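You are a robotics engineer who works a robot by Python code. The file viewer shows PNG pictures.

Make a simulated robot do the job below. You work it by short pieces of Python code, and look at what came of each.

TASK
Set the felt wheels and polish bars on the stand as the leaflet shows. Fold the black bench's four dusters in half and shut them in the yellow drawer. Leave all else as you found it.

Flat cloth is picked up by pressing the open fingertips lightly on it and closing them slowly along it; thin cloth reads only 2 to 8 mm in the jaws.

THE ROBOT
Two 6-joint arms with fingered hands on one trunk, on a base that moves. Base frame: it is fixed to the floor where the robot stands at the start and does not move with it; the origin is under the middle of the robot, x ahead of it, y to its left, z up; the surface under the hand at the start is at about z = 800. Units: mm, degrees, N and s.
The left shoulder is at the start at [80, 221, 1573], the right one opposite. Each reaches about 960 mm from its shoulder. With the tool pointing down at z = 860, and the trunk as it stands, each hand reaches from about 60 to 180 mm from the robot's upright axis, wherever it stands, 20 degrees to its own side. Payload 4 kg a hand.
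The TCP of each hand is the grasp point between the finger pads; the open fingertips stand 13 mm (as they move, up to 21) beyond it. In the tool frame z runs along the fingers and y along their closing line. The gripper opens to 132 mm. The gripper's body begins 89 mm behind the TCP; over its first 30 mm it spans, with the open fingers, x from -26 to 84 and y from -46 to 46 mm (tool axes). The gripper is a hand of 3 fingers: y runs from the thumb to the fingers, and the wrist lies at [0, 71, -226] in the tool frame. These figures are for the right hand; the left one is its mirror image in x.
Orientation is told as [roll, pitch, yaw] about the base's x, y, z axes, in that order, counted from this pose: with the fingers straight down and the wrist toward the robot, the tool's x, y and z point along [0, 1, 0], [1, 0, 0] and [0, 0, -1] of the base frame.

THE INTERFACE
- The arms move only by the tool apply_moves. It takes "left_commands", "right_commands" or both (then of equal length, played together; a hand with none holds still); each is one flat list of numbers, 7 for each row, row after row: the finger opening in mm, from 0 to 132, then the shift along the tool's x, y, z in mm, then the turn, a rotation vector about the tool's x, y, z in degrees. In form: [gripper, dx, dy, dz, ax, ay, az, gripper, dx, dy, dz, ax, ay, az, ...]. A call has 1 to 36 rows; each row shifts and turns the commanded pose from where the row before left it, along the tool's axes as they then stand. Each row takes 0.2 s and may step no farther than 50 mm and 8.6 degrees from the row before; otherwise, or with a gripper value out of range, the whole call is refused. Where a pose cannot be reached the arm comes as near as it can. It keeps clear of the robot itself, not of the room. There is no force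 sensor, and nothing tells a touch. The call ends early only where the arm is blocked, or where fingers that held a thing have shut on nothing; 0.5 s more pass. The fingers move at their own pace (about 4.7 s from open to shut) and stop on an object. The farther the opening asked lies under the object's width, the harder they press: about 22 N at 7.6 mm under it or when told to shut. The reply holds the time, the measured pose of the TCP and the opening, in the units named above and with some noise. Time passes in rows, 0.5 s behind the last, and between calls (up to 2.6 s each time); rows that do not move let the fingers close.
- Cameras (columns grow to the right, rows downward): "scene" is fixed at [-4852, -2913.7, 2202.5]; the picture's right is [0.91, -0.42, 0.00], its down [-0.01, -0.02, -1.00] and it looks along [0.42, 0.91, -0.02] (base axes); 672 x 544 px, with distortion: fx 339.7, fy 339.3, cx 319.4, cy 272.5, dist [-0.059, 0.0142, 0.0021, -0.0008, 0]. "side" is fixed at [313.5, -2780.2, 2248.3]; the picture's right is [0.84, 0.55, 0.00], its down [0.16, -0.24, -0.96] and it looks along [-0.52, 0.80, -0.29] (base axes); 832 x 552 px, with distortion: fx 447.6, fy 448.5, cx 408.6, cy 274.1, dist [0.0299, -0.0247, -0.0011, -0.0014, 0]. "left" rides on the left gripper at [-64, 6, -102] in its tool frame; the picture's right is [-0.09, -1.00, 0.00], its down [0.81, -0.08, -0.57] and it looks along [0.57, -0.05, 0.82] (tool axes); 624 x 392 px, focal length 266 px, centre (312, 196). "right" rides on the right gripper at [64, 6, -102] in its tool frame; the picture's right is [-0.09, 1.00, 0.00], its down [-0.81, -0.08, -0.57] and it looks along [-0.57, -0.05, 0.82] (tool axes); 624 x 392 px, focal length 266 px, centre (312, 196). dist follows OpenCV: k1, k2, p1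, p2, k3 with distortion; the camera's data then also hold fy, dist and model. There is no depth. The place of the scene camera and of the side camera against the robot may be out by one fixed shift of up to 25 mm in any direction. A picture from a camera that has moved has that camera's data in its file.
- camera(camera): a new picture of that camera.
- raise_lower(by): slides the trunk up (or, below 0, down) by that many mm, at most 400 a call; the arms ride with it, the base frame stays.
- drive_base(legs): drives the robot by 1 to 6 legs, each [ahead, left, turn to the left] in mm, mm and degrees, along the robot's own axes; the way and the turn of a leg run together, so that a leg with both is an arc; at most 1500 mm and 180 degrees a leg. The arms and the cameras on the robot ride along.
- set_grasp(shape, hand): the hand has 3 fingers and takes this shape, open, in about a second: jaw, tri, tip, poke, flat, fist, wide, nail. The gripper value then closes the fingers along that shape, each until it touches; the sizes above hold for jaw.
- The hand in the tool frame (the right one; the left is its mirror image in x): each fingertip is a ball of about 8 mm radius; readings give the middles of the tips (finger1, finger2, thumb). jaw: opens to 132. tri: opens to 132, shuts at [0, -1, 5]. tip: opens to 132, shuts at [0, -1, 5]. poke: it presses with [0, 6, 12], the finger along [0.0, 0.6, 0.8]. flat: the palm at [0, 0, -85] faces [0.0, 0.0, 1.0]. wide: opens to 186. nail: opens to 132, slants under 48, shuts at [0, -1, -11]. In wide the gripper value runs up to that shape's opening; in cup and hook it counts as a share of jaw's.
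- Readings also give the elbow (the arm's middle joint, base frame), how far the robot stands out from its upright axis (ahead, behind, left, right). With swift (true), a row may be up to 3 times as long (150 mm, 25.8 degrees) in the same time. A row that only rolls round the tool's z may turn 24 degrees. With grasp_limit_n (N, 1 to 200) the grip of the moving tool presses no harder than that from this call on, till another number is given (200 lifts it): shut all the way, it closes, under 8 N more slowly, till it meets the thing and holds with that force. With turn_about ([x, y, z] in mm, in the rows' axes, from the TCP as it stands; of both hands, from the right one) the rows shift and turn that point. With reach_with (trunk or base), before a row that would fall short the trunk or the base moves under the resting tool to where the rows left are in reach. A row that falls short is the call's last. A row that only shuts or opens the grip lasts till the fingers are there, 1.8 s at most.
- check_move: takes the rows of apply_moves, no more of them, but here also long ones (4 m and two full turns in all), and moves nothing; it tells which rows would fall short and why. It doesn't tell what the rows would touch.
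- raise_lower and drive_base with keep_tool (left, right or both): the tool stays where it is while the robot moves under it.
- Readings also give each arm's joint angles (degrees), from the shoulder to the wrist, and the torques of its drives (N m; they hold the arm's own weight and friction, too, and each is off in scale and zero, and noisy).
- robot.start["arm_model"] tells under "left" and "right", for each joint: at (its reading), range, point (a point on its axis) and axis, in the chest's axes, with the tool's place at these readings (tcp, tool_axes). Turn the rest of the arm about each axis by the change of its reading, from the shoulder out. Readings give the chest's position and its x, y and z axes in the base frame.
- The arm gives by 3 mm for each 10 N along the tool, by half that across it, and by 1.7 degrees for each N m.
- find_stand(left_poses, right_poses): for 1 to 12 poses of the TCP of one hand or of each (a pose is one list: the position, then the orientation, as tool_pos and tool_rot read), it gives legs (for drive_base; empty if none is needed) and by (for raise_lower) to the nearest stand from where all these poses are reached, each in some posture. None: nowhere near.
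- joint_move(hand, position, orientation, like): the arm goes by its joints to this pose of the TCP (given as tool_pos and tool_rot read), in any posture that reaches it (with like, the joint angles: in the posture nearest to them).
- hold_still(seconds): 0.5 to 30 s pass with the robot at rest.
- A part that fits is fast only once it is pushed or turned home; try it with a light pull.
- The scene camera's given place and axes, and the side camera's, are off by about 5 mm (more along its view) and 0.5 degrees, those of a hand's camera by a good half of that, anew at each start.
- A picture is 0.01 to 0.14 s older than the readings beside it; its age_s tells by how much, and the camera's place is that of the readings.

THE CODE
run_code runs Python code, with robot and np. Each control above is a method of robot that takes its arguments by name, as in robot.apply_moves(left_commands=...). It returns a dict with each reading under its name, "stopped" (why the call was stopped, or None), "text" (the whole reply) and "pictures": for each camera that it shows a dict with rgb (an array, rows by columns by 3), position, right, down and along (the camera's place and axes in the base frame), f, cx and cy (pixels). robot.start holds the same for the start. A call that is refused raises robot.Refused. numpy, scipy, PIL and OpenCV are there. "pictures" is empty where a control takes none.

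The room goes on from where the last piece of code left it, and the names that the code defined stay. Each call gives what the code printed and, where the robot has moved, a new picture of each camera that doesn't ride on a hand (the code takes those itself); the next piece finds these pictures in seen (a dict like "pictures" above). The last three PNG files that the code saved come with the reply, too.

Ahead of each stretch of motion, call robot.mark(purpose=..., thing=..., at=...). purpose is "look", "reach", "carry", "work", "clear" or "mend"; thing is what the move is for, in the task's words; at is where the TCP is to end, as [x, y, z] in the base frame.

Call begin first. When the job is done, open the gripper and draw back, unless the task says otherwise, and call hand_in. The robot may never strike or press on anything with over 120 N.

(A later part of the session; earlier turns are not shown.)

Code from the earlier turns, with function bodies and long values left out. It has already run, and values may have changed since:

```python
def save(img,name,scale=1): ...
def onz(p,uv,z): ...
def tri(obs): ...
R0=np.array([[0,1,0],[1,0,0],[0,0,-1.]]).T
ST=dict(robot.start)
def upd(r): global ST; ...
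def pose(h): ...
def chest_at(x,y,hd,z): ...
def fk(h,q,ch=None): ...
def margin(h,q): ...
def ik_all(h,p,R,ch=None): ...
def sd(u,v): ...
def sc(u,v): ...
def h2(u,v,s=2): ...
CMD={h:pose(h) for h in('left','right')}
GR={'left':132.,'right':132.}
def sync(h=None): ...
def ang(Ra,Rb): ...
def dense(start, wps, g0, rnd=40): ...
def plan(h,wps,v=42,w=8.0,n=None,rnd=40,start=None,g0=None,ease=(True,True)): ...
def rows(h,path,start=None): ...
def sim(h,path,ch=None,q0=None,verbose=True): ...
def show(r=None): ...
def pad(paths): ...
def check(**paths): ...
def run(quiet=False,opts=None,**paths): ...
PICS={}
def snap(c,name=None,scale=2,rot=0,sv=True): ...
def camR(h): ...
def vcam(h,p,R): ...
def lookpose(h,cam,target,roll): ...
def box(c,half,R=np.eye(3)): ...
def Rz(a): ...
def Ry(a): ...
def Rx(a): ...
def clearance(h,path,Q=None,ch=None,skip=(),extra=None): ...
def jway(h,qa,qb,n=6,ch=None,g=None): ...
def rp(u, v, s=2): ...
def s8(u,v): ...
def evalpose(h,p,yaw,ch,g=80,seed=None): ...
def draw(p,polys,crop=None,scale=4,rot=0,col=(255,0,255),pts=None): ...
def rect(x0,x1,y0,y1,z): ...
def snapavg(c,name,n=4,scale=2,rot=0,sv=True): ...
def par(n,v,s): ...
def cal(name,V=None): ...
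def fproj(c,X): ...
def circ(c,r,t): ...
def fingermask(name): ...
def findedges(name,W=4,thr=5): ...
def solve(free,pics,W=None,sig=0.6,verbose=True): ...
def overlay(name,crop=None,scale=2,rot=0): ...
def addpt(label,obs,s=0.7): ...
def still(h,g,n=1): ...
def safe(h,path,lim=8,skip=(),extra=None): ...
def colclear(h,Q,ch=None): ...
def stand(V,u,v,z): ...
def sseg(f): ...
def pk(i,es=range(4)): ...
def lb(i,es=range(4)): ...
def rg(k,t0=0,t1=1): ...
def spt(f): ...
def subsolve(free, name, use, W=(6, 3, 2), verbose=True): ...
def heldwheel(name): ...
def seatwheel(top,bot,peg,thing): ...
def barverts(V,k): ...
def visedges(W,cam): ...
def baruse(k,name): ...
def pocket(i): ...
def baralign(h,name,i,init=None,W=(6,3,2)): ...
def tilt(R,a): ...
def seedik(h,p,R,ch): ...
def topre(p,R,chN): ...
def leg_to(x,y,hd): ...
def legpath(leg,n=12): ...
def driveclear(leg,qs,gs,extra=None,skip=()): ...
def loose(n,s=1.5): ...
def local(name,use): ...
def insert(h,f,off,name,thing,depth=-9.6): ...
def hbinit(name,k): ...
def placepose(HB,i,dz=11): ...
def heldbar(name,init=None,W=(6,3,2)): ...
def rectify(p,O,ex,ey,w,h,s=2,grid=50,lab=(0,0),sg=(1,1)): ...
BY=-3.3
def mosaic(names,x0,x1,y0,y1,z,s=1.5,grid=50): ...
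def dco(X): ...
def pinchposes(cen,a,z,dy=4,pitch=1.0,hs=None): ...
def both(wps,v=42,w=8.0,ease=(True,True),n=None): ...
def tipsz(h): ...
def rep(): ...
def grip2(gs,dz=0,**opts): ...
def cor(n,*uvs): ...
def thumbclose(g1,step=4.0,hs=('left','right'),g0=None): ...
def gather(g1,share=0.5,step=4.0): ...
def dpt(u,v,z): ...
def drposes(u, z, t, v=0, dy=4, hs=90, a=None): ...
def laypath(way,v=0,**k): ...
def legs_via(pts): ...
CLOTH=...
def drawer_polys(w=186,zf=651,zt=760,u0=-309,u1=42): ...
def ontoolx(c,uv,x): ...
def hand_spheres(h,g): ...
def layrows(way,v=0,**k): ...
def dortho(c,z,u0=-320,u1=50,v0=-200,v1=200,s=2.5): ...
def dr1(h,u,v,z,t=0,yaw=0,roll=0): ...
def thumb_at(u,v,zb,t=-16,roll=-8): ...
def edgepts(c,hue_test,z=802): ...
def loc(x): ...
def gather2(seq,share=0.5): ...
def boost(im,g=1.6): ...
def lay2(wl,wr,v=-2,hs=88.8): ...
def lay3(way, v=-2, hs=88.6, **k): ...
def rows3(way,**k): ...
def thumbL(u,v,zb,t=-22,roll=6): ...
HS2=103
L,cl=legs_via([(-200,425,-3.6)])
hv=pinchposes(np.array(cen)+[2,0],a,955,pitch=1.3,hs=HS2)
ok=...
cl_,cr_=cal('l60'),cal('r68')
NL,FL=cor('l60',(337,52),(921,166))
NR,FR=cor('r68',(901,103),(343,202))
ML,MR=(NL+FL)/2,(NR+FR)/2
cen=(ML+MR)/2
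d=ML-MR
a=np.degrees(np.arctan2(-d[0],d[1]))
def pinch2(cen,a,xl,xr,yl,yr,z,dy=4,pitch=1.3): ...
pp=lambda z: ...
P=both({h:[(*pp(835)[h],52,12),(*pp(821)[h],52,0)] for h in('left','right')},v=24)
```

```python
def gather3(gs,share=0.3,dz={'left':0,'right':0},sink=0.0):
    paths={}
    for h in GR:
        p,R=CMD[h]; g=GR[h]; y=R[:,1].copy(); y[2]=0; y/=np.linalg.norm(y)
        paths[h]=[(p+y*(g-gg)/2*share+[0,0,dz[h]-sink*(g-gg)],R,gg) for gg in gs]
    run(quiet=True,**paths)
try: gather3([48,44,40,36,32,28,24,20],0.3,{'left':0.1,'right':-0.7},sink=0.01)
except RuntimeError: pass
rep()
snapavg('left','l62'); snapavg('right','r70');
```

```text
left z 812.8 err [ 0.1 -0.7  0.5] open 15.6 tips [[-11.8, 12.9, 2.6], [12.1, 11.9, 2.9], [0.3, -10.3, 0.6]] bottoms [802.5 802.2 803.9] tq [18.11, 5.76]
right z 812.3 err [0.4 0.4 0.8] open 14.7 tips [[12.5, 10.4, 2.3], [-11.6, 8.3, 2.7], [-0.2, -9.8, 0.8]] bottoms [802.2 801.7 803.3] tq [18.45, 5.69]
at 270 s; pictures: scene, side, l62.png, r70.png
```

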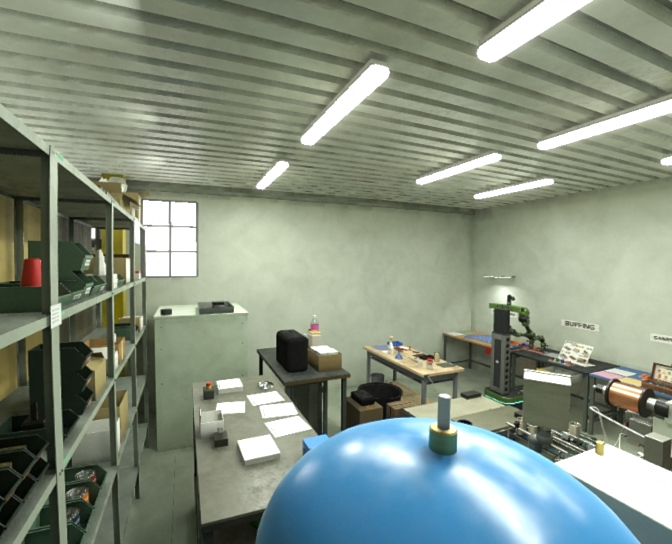

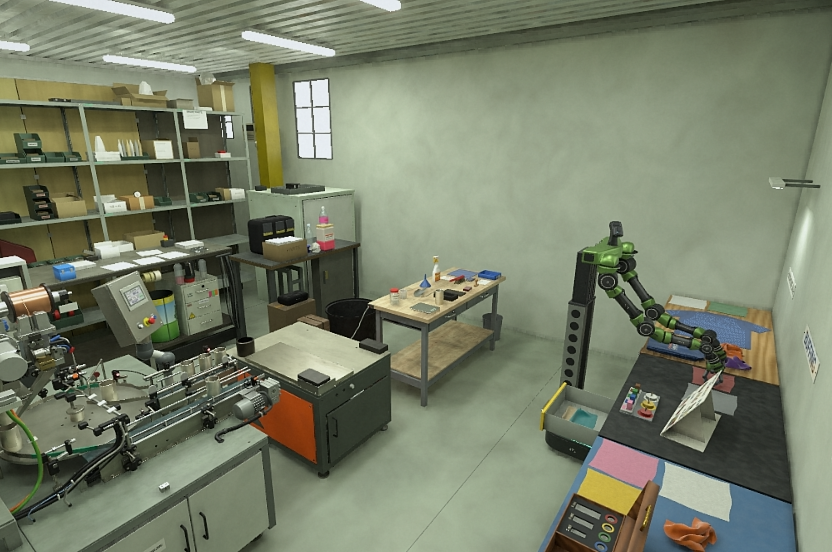

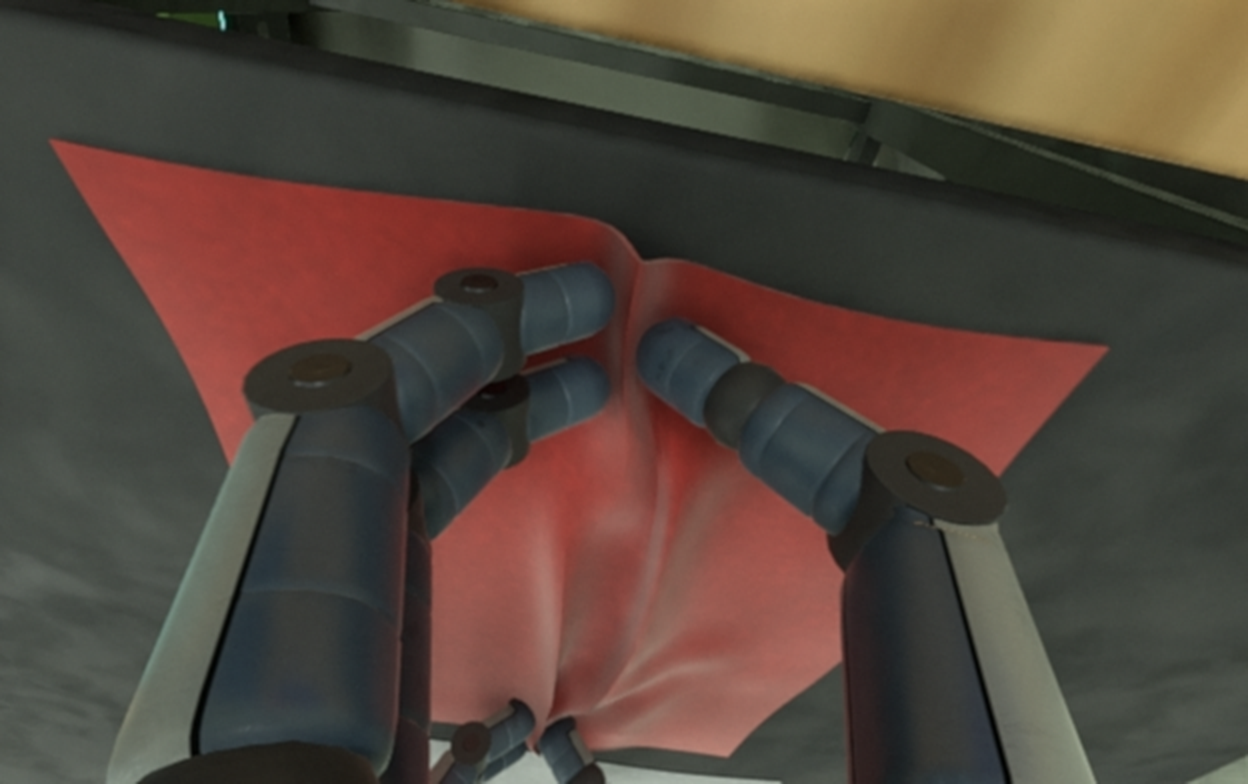

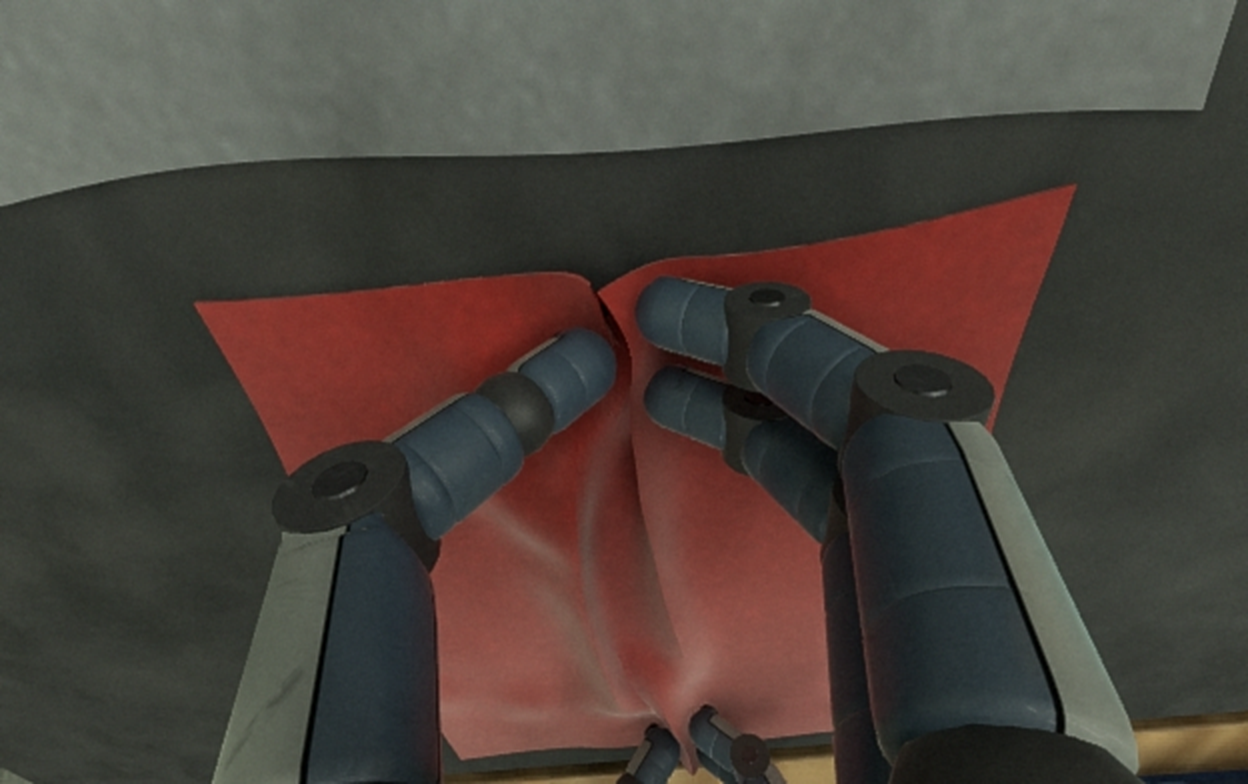

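```python
print('orig',loc(NL),loc(FL),loc(NR),loc(FR))
print('L',[loc(x) for x in cor('l62',(49,139),(130,270),(185,365),(1110,347),(1050,415),(1005,470))])
print('R',[loc(x) for x in cor('r70',(1077,183),(1040,285),(1010,370),(193,302),(235,370),(285,470))])
for h in('left','right'):
    p,R=pose(h); print(h,loc(p),[loc(p+R@np.array(t)) for t in ST[h+'_fingertips']])
cl_,cr_=cal('l62'),cal('r70')
print('ridge L end',tri([(cl_,h2(642,262)),(cr_,h2(692,773))]),'ridge R end',tri([(cl_,h2(536,752)),(cr_,h2(598,291))]))
save(boost(PICS['l62']['rgb'][90:230,260:380],1.3),'a.png',6); save(boost(PICS['r70']['rgb'][110:250,250:370],1.3),'b.png',6)
```

```text
orig [-125.6  125.5] [125.6 122.1] [-125.7 -122.4] [ 125.7 -125.2]
L [array([-115. ,  119.8]), array([-109.6,   93.9]), array([-105.4,   69.3]), array([111.6, 113.2]), array([110.5,  92.7]), array([110.4,  73.1])]
R [array([-100.9, -128.3]), array([ -99.8, -105.9]), array([-98.9, -82.7]), array([  90.7, -134. ]), array([  91.8, -115.6]), array([ 97. , -82.6])]
left [ 2.3 98.5] [array([-11.4, 109.3]), array([-8.8, 85.6]), array([12.6, 98.9])]
right [  -5.4 -106.5] [array([ -16.6, -118.3]), array([-12.9, -94.4]), array([   4.4, -107. ])]
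ridge L end (array([542.5, 520.5, 812.8]), [array([0.7, 0.2]), array([ 0.3, -0.1])]) ridge R end (array([530.3, 277. , 809.3]), [array([1.9, 0.4]), array([ 4.1, -0.7])])
at 270 s; pictures: a.png, b.png
```

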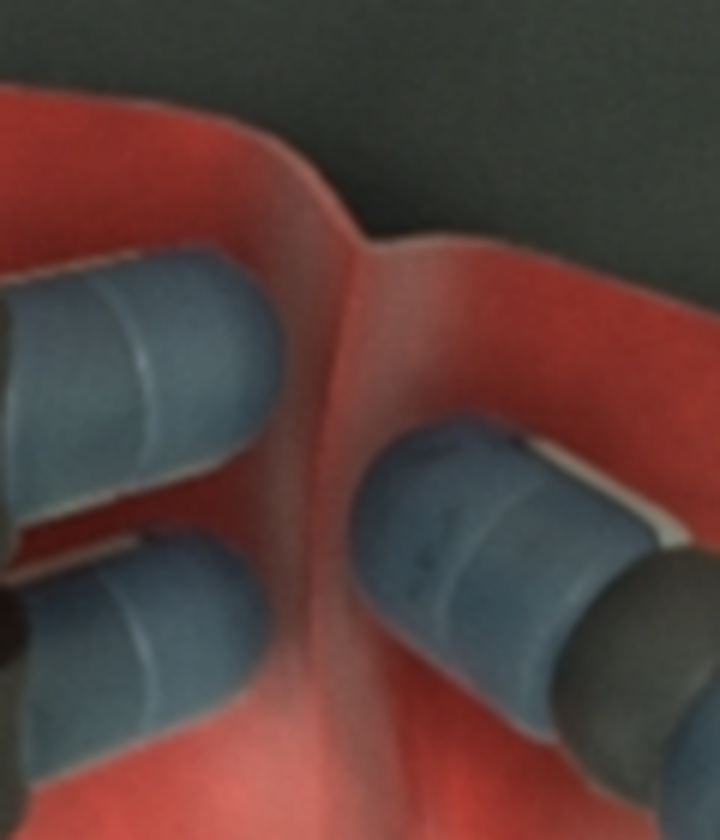

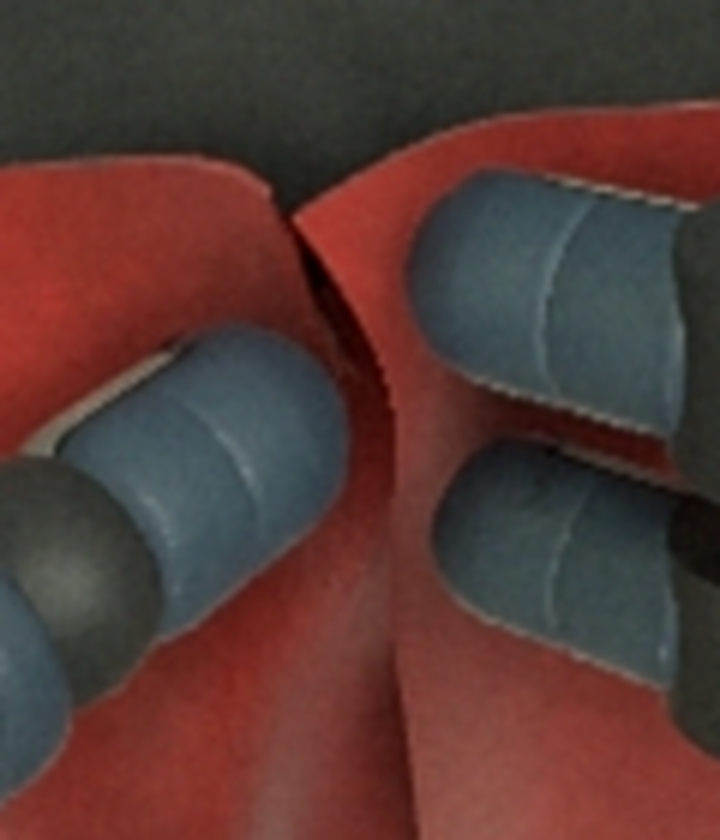

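```python
try: gather3([16,12,8,4,0],0.1,{'left':-1.6,'right':-0.8},sink=0.0)
except RuntimeError: pass
rep()
snapavg('left','l63'); snapavg('right','r71');
save(np.hstack([boost(PICS['r71']['rgb'][330:392,300:390],1.3),boost(PICS['l63']['rgb'][330:392,225:315],1.3)]),'a.png',7)
```

```text
left z 813.0 err [-0.1 -0.6  2.3] open 8.8 tips [[-12.0, 11.1, 2.6], [11.7, 7.5, 2.3], [-0.7, -5.9, 0.6]] bottoms [802.7 802.9 804.3] tq [15.98, 4.89]
right z 812.7 err [0.5 0.4 2. ] open 9.6 tips [[11.5, 9.1, 2.8], [-12.1, 7.0, 3.9], [0.2, -7.8, 0.5]] bottoms [802.1 800.9 804.1] tq [17.55, 5.47]
at 271 s; pictures: scene, side, l63.png, r71.png, a.png
```

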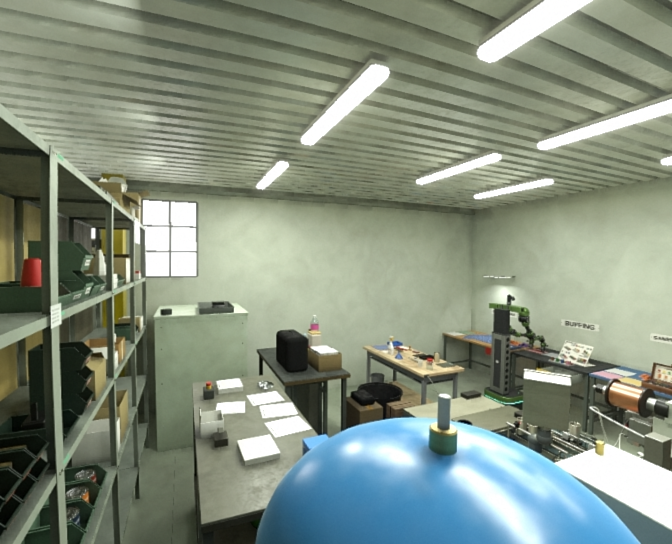

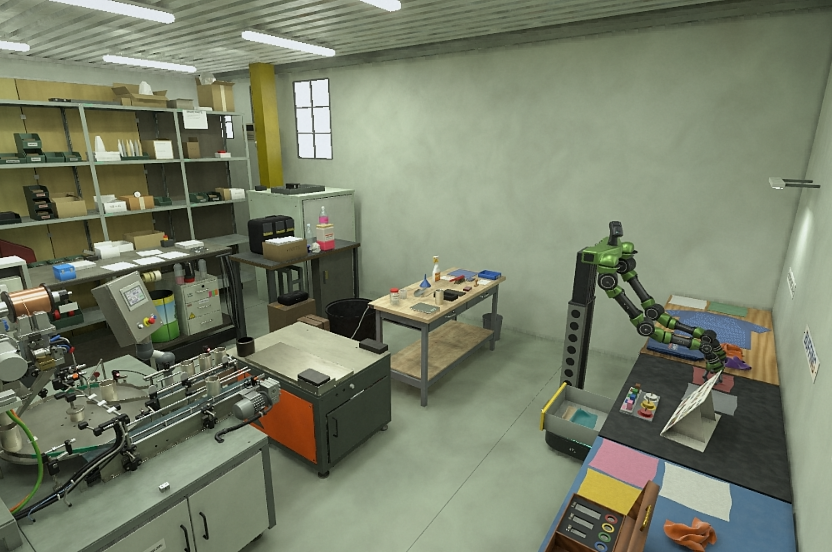

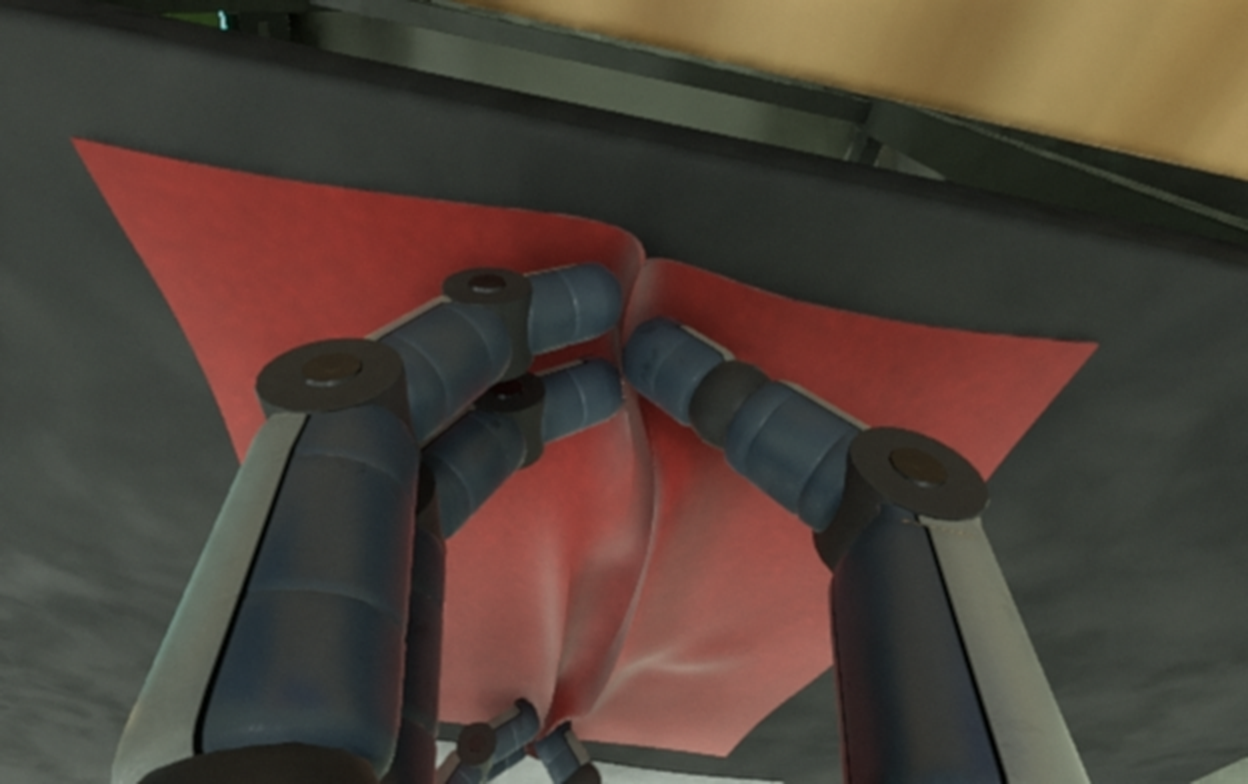

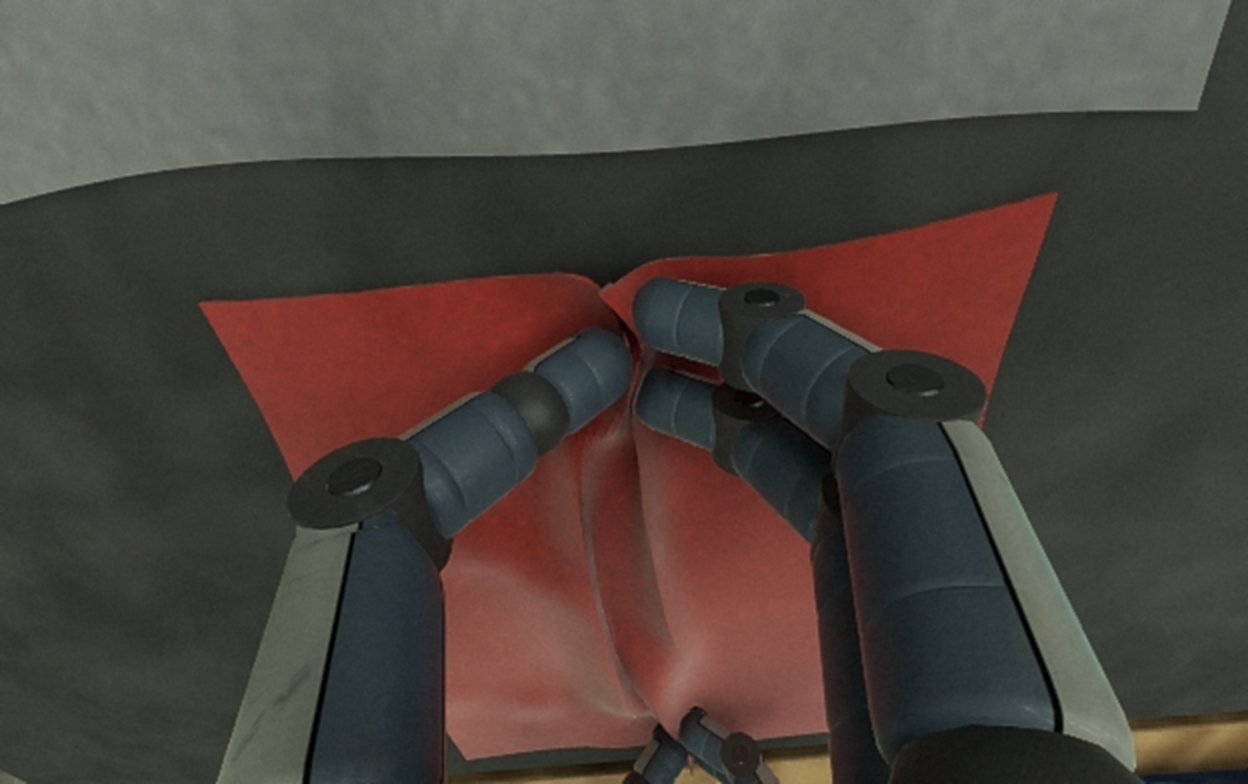

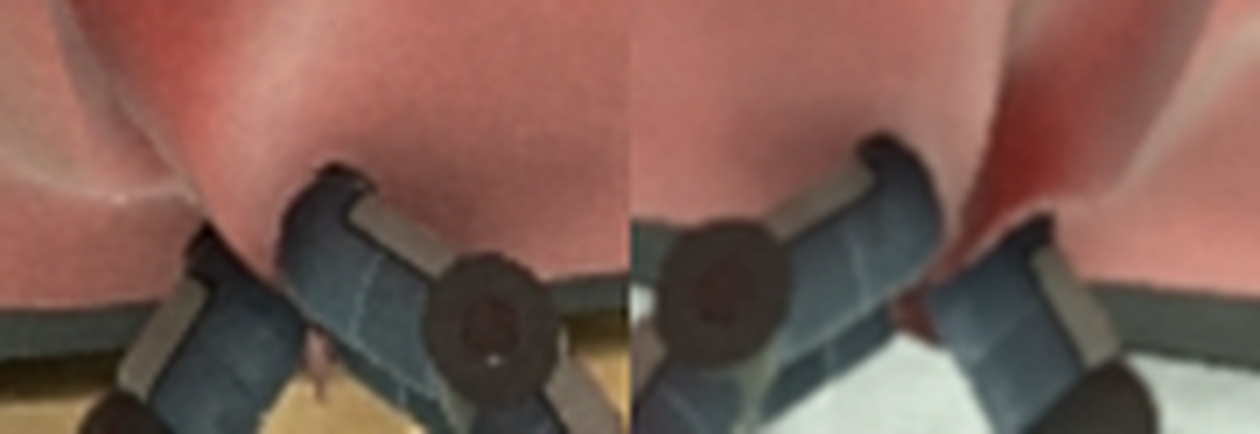

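```python
print('L',[loc(x) for x in cor('l63',(72,138),(1100,343))],loc(pose('left')[0]),'R',[loc(x) for x in cor('r71',(1059,192),(198,302))],loc(pose('right')[0]))
robot.mark(purpose='work',thing='red duster (fold in half)',at=[float(cen[0]),float(cen[1]),945])
P=both({h:[(CMD[h][0]+[0,0,134],CMD[h][1],0,0)] for h in('left','right')},v=16)
for h in P:
    P[h]=[(CMD[h][0]+[0,0,3],CMD[h][1],0)]+P[h]; Q=sim(h,P[h])
if all(min(margin(h,q) for q in sim(h,P[h],verbose=False))>2 for h in P):
    run(**P); rep()
    snapavg('left','l64'); snapavg('right','r72'); p=snapavg('side','s15',sv=False); save(p['rgb'][310:400,670:760],'s15.png',9)
```

```text
L [array([-111.6,  120.6]), array([107.6, 113.8])] [ 1.1 98.5] R [array([ -98.7, -127. ]), array([  88.1, -133.7])] [  -6.3 -106.5]
left rows 11 err 0.0 margin 9.5 jump 3.6 q [ -10.8   34.4   72.   -11.4  -69.3 -162.5]
right rows 11 err 0.0 margin 7.7 jump 3.8 q [ -13.5   35.4   70.2  -10.2  -68.2 -164.3]
left [542.2, 500.3, 944.7] [0.1, -1.5, -178.1] open 8.5 cmd err [-0.3 -0.   0. ] 0.3 q [ -10.7   33.9   73.3  -11.2  -70.  -162.5]
right [527.1, 294.8, 943.6] [0.2, -1.0, 173.9] open 9.5 cmd err [ 0.3  0.  -1.1] 0.3 q [ -13.6   34.8   71.5  -10.4  -68.4 -164.4]
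t 274.6 base [-183.3, 440.9, -4.6] chest [-177.3, 436.3, 1399.9] stopped None
left z 944.7 err [-0.3 -0.   0. ] open 8.5 tips [[-12.7, 9.7, 3.9], [11.7, 7.5, 2.3], [-0.7, -5.9, 0.6]] bottoms [933.  934.6 935.9] tq [18.99, 6.88]
right z 943.6 err [ 0.3  0.  -1.1] open 9.5 tips [[11.7, 8.0, 3.2], [-12.0, 5.8, 3.1], [0.1, -6.9, 1.2]] bottoms [932.6 932.6 934.3] tq [20.62, 6.96]
at 275 s; pictures: scene, side, l64.png, r72.png, s15.png
```

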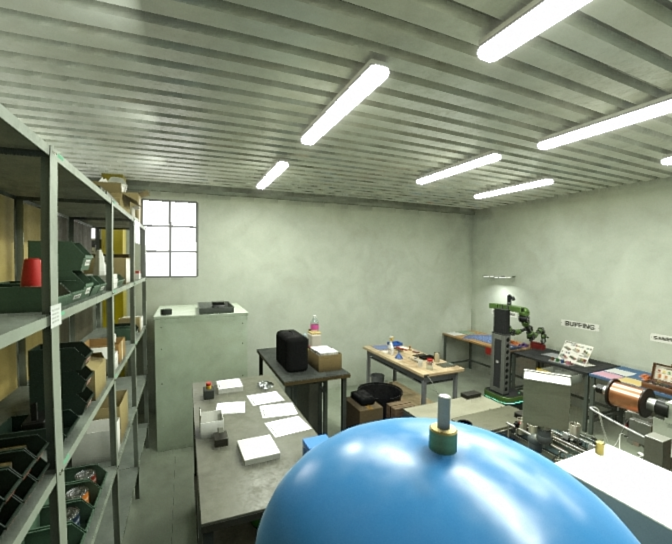

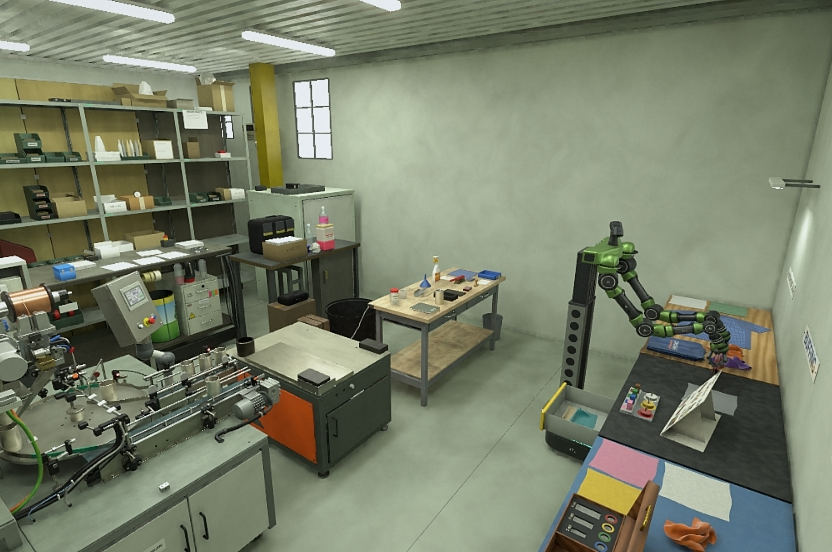

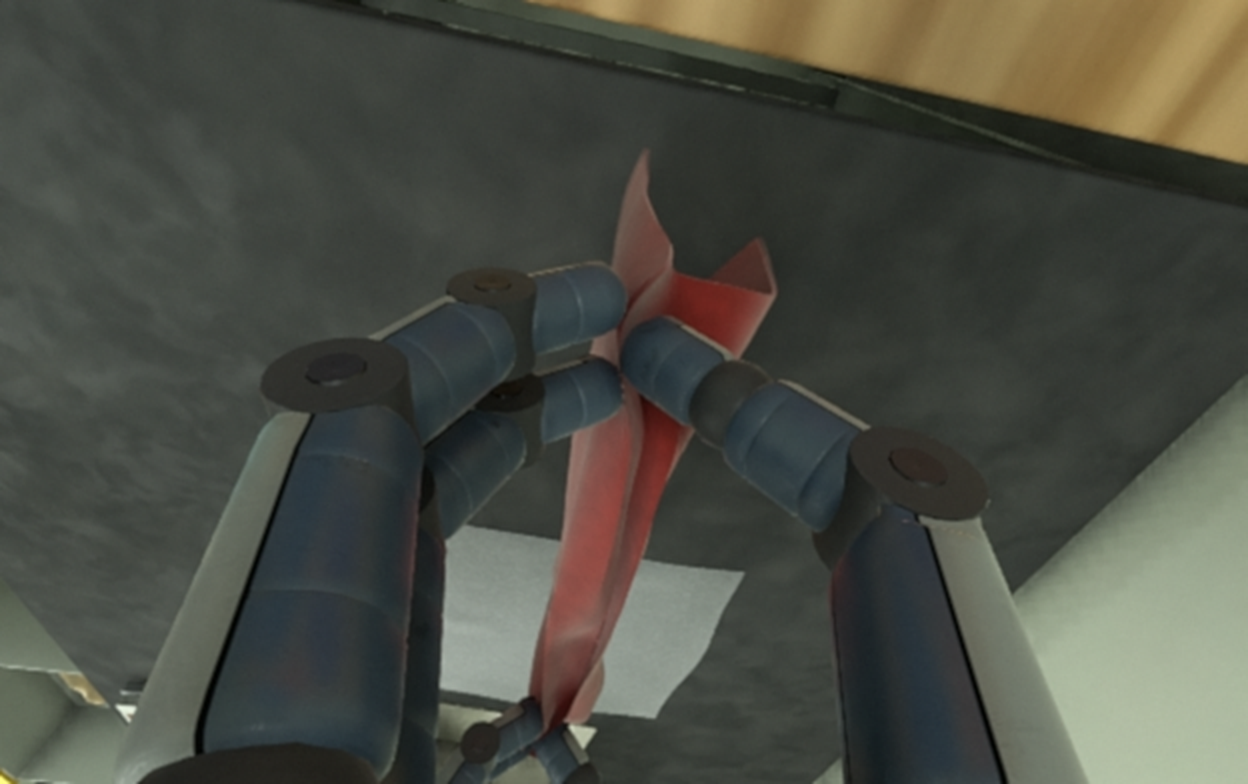

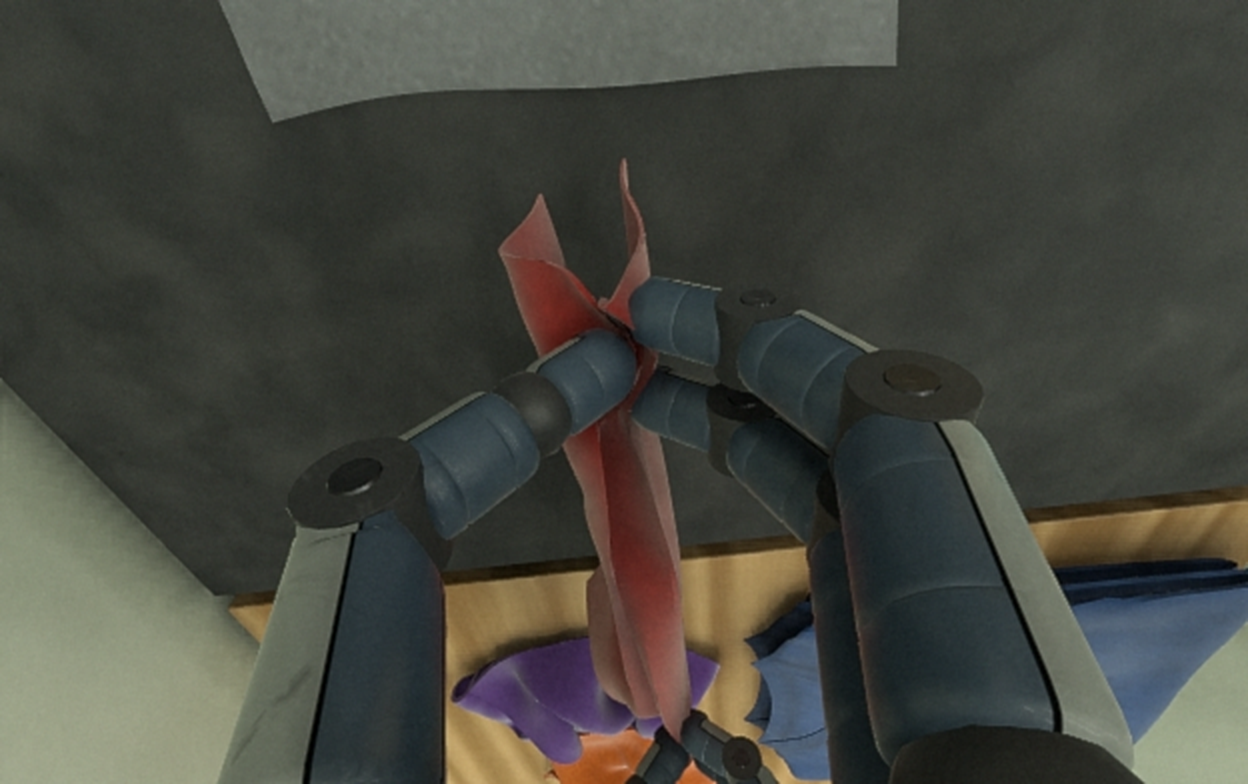

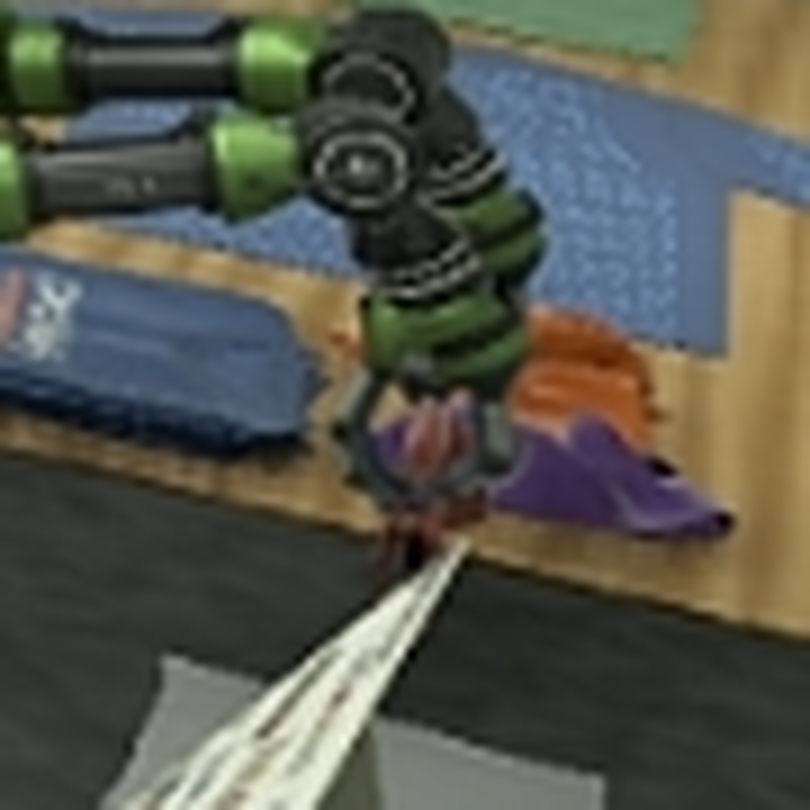

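```python
hsr=np.linalg.norm((CMD['left'][0]-CMD['right'][0])[:2])/2; dd=CMD['left'][0]-CMD['right'][0]; a_line=np.degrees(np.arctan2(-dd[0],dd[1])); print(hsr,a_line)
b=ST['robot x, y, heading']; mid=(CMD['left'][0]+CMD['right'][0])/2
def shifted(D,z):
    tgt=np.r_[np.array(b[:2])+Rz(b[2])[:2,:2]@[D,0],z]
    return {h:(CMD[h][0]+tgt-mid,CMD[h][1]) for h in CMD}
for D in(330,380,470):
    tg=shifted(D,945); P=both({h:[(*tg[h],0,0)] for h in tg},v=40)
    for h in P:
        Q=sim(h,P[h]); print(D,colclear(h,Q).min())
for ub in(-470,-500):
    c=dpt(ub,0,0); ch=chest_at(c[0],c[1],BY,1400)
    W=laypath([(-130,945,0,0,30),(-62,800,10,0,12),(-75,770,14,0,10),(-175,695,22,0,0),(-195,700,18,0,0)],hs=hsr)
    for h in W:
        st=W[h][0][:2]; path=plan(h,W[h][1:],v=20,start=st,g0=0); q0,e=seedik(h,*st,ch); Q=sim(h,path,ch,q0)
        print(ub,round(colclear(h,Q).min()),clearance(h,path,Q,ch))
```

```text
103.07295296959714 -4.38377291090283
left rows 11 err 0.0 margin 6.5 jump 9.6 q [ -34.1  -20.7  140.5  -24.1  -88.5 -145.8]
330 158.97606559097025
right rows 11 err 0.0 margin 6.5 jump 9.9 q [ -34.2  -20.7  140.5  -21.6  -86.9 -149.4]
330 158.4861518355175
left rows 10 err 0.0 margin 9.5 jump 9.4 q [ -28.   -13.4  134.9  -20.8  -88.1 -151.3]
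380 159.3539222481306
right rows 10 err 0.0 margin 7.6 jump 9.6 q [ -28.   -13.4  134.9  -18.1  -86.7 -155. ]
380 157.97958751811422
left rows 8 err 0.0 margin 9.5 jump 8.9 q [ -20.9   -0.8  122.7  -16.8  -86.5 -157.1]
470 178.59367857075705
right rows 8 err 0.0 margin 7.6 jump 9.2 q [ -20.9   -0.8  122.7  -14.   -85.4 -160.9]
470 177.47133721739715
left rows 18 err 0.0 margin 9.4 jump 8.2 q [-64.3 -31.5  98.6 -65.1 -59.5 -79.2]
-470 161 {'dL': (17, 16, 24), 'table': (22, 9, 29), 'dfloor': (28, 16, 7), 'dfront': (43, 17, 23), 'block': (57, 8, 29)}
right rows 18 err 0.0 margin 9.3 jump 8.2 q [-64.  -31.6  98.7 -65.2 -59.2 -79.1]
-470 159 {'dR': (17, 16, 24), 'table': (22, 9, 29), 'dfloor': (28, 16, 0), 'dfront': (43, 17, 23)}
left rows 18 err 0.0 margin 12.7 jump 8.3 q [-54.1 -29.4  97.6 -65.6 -51.4 -85.2]
-500 157 {'dL': (17, 16, 24), 'table': (22, 9, 29), 'dfloor': (28, 16, 7), 'dfront': (43, 17, 23), 'block': (57, 8, 29)}
right rows 18 err 0.0 margin 12.6 jump 8.4 q [-53.8 -29.5  97.7 -65.7 -51.1 -85.1]
-500 155 {'dR': (17, 16, 24), 'table': (22, 9, 29), 'dfloor': (28, 16, 0), 'dfront': (43, 17, 23)}
at 275 s; pictures: none, as the robot has not moved
```

```python
tg=shifted(350,946); P=both({h:[(*tg[h],0,0)] for h in tg},v=40)
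robot.mark(purpose='carry',thing='red duster to the yellow drawer',at=list(map(float,dpt(-150,0,946))))
run(quiet=True,**P)
SB=dpt(-500,0,0)[:2]; EXTRA=CLOTH
L,cl=legs_via([(SB[0],SB[1],BY)]); print(L,cl)
if min(cl.values())>12:
    r=upd(robot.drive_base(legs=L)); sync(); show()
    snapavg('left','l65'); snapavg('right','r73'); p=snapavg('side','s16',n=6,sv=False); save(p['rgb'][330:470,520:660],'s16.png',7)
```

```text
[[-196.2183353139648, -734.8958133046755, 1.2999999999999998]] {'lefttable': 16, 'righttable': 16, 'rightstand': 29, 'rightblock': 28, 'rightbrS': 58, 'rightdL': 57, 'leftdL': 58}
left [-80.7, -187.1, 946.1] [0.2, -1.5, -177.6] open 8.5 cmd err [0. 0. 0.] 0.0 q [ -30.9  -17.7  138.5  -22.2  -88.5 -148.5]
right [-93.7, -393.2, 944.6] [0.2, -1.0, 174.4] open 9.5 cmd err [0. 0. 0.] 0.0 q [ -31.6  -17.7  138.1  -20.3  -86.6 -151.9]
t 282.1 base [-439.0, -269.7, -4.2] chest [-433.5, -269.1, 1399.9] stopped None
at 283 s; pictures: scene, side, l65.png, r73.png, s16.png
```

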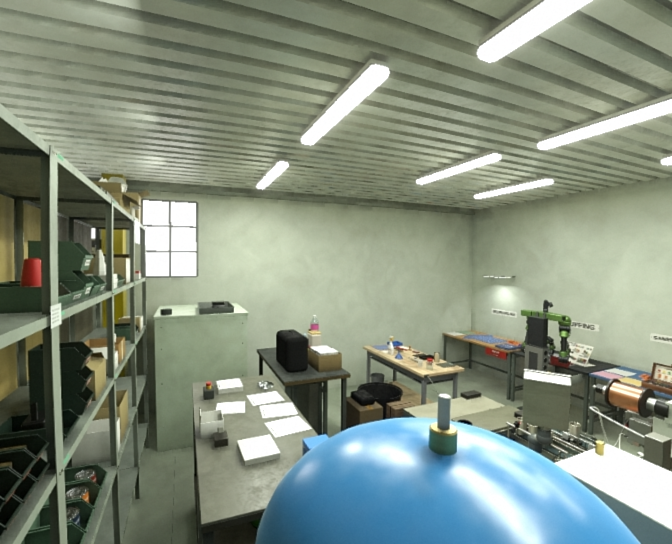

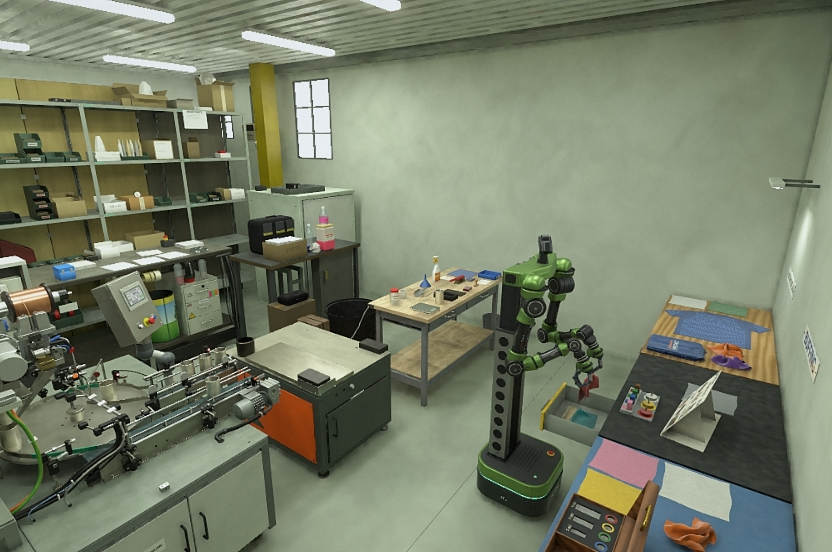

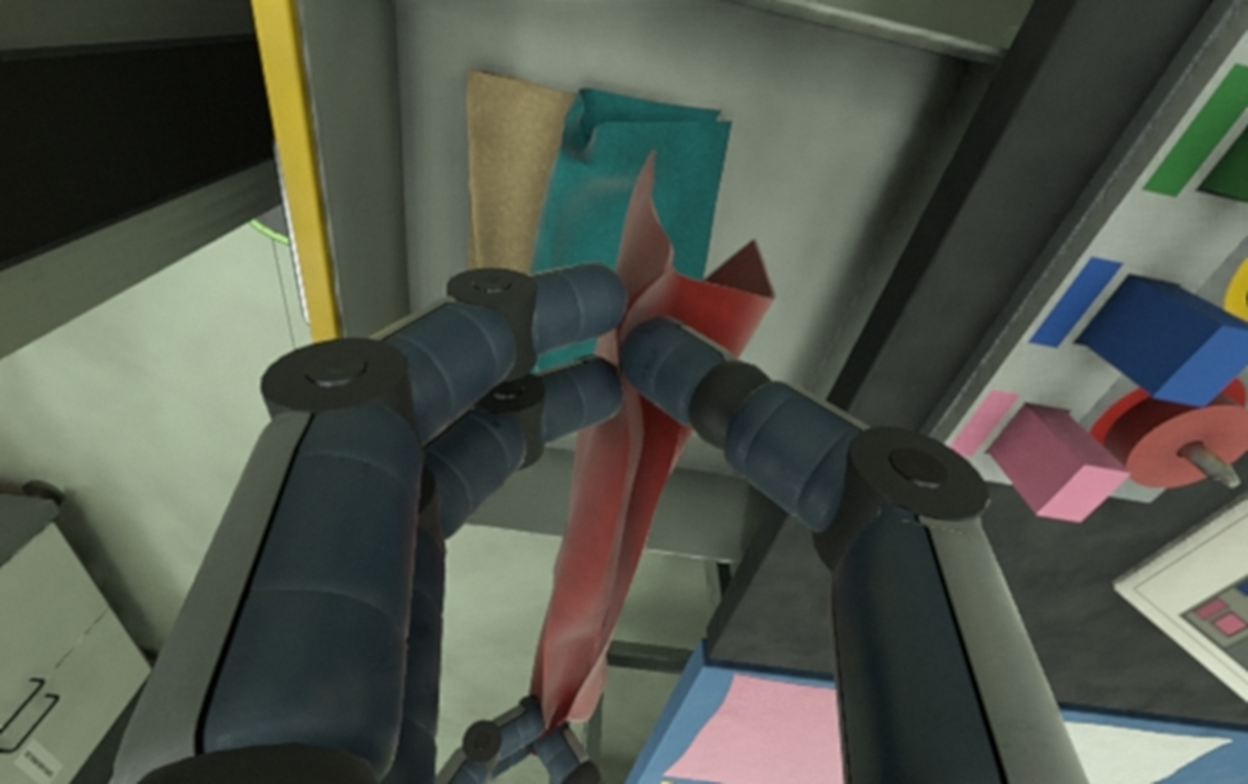

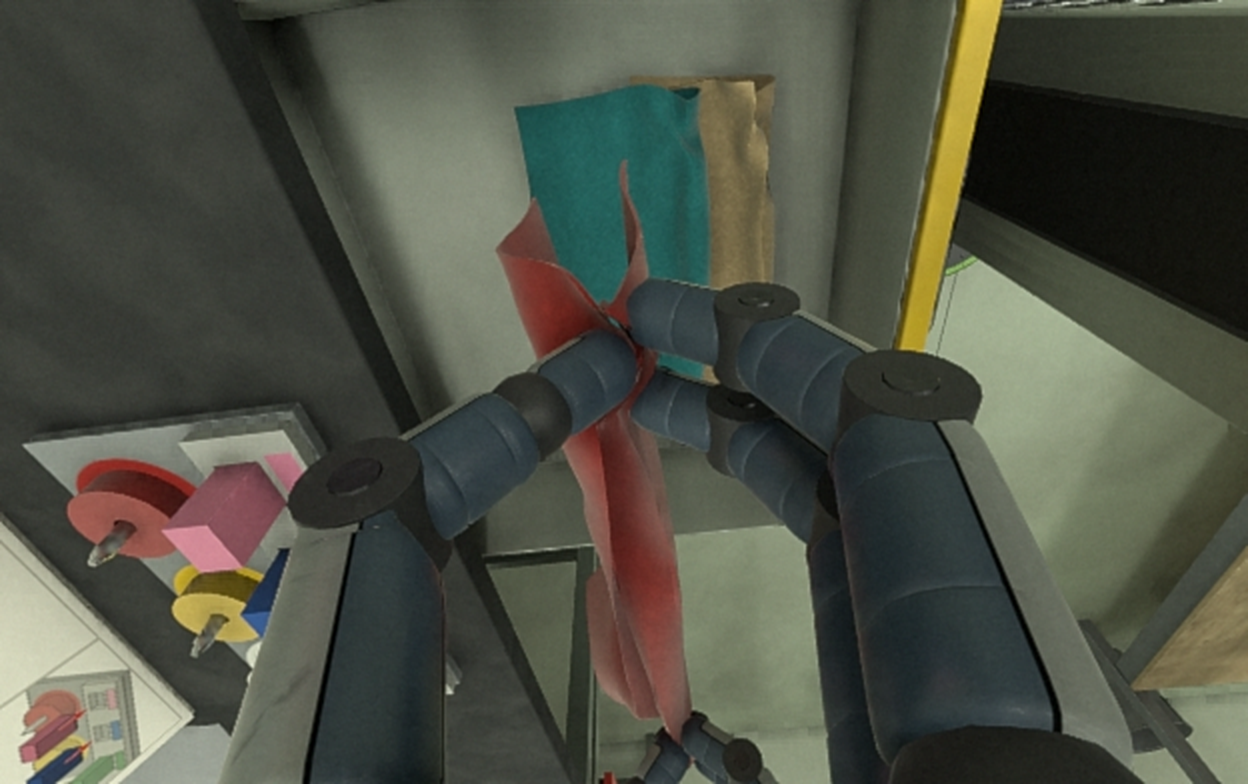

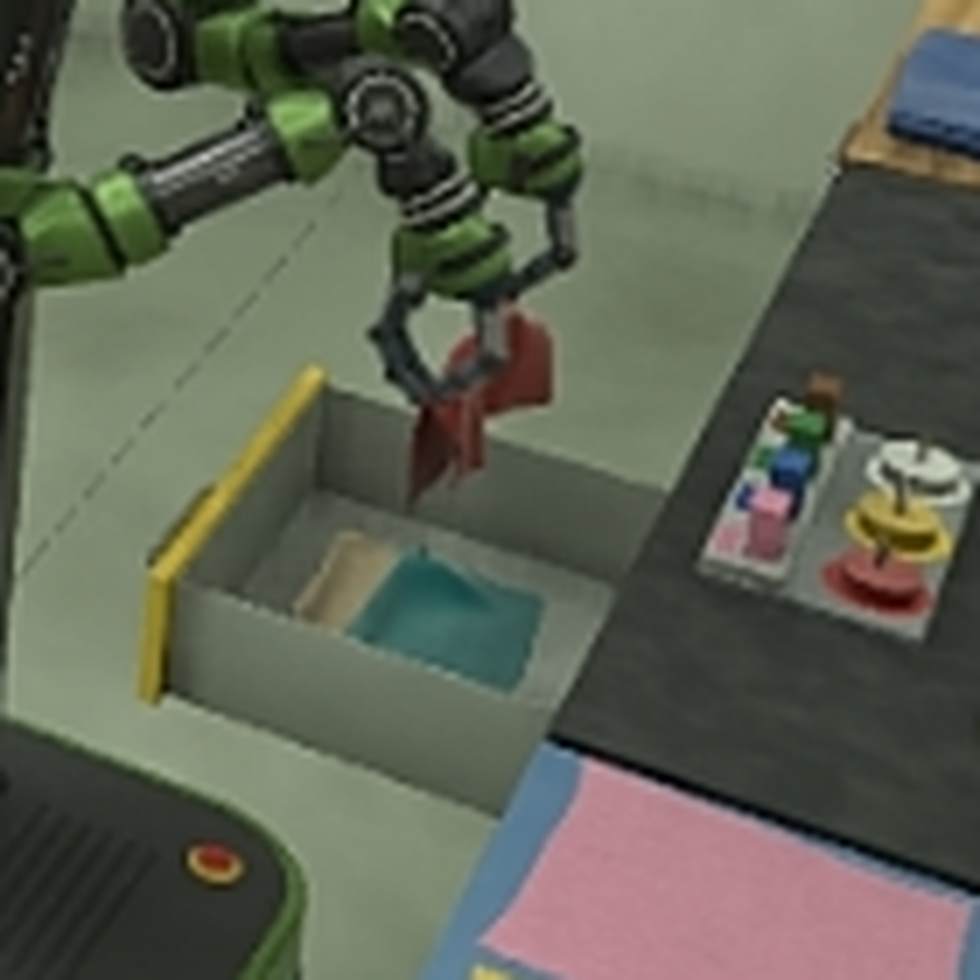

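```python
cl_,cr_=cal('l65'),cal('r73')
print('edge',[dco(onz(cl_,h2(*uv),801)) for uv in[(1075,5),(850,410)]],[dco(onz(cr_,h2(*uv),801)) for uv in[(200,5),(400,430)]])
print('right wall',[dco(onz(cl_,h2(*uv),760)) for uv in[(475,526),(735,562)]],'left wall',[dco(onz(cr_,h2(*uv),760)) for uv in[(490,555),(778,525)]])
print('teal',dco(onz(cr_,h2(514,108),656)),dco(onz(cl_,h2(731,122),656)))
print('hands',dco(CMD['left'][0]),dco(CMD['right'][0]))
hs=np.linalg.norm((CMD['left'][0]-CMD['right'][0])[:2])/2
W=lay3([(-100,-100,860,4,0,40),(-56,-56,800,14,0,12),(-58,-58,774,17,0,8),(-90,-90,754,19,0,10),(-172,-172,696,25,0,0)],v=-1,hs=hs)
P=both(W,v=18,w=5)
good=True
for h in P:
    Q=sim(h,P[h]); c_=clearance(h,P[h],Q); print(c_); good&=min(v[0] for v in c_.values())>=10
print([round(np.linalg.norm(a_[0]-b_[0]),1) for a_,b_ in zip(P['left'],P['right'])])
```

```text
edge [array([-13. , 201.4, 801. ]), array([-11.4,  11.3, 801. ])] [array([ -14.3, -184.5,  801. ]), array([-12.7,  17.9, 801. ])]
right wall [array([-228.1, -189.5,  760. ]), array([  -8.6, -188.1,  760. ])] left wall [array([-11.7, 185.5, 760. ]), array([-248. ,  185.2,  760. ])]
teal [ -94.3 -122.4  656. ] [-96.2 122.5 656. ]
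hands [-156.9  111.6  946.1] [-158.   -95.   944.6]
left rows 20 err 0.0 margin 10.1 jump 7.1 q [-54.4 -26.6  92.  -76.5 -52.2 -75.6]
{'dL': (13, 19, 24), 'table': (15, 11, 29), 'dfloor': (26, 19, 7), 'dfront': (47, 19, 28), 'block': (52, 10, 29), 'stand': (55, 10, 29)}
right rows 20 err 0.0 margin 10.4 jump 7.8 q [-49.9 -28.1  92.7 -78.7 -46.7 -75.9]
{'dR': (11, 19, 24), 'table': (15, 11, 29), 'dfloor': (26, 19, 0), 'dfront': (47, 19, 28)}
[np.float64(206.5), np.float64(206.5), np.float64(206.5), np.float64(206.5), np.float64(206.5), np.float64(206.5), np.float64(206.5), np.float64(206.5), np.float64(206.5), np.float64(206.5), np.float64(206.5), np.float64(206.5), np.float64(206.5), np.float64(206.5), np.float64(206.5), np.float64(206.5), np.float64(206.5), np.float64(206.5), np.float64(206.5), np.float64(206.5)]
at 283 s; pictures: none, as the robot has not moved
```

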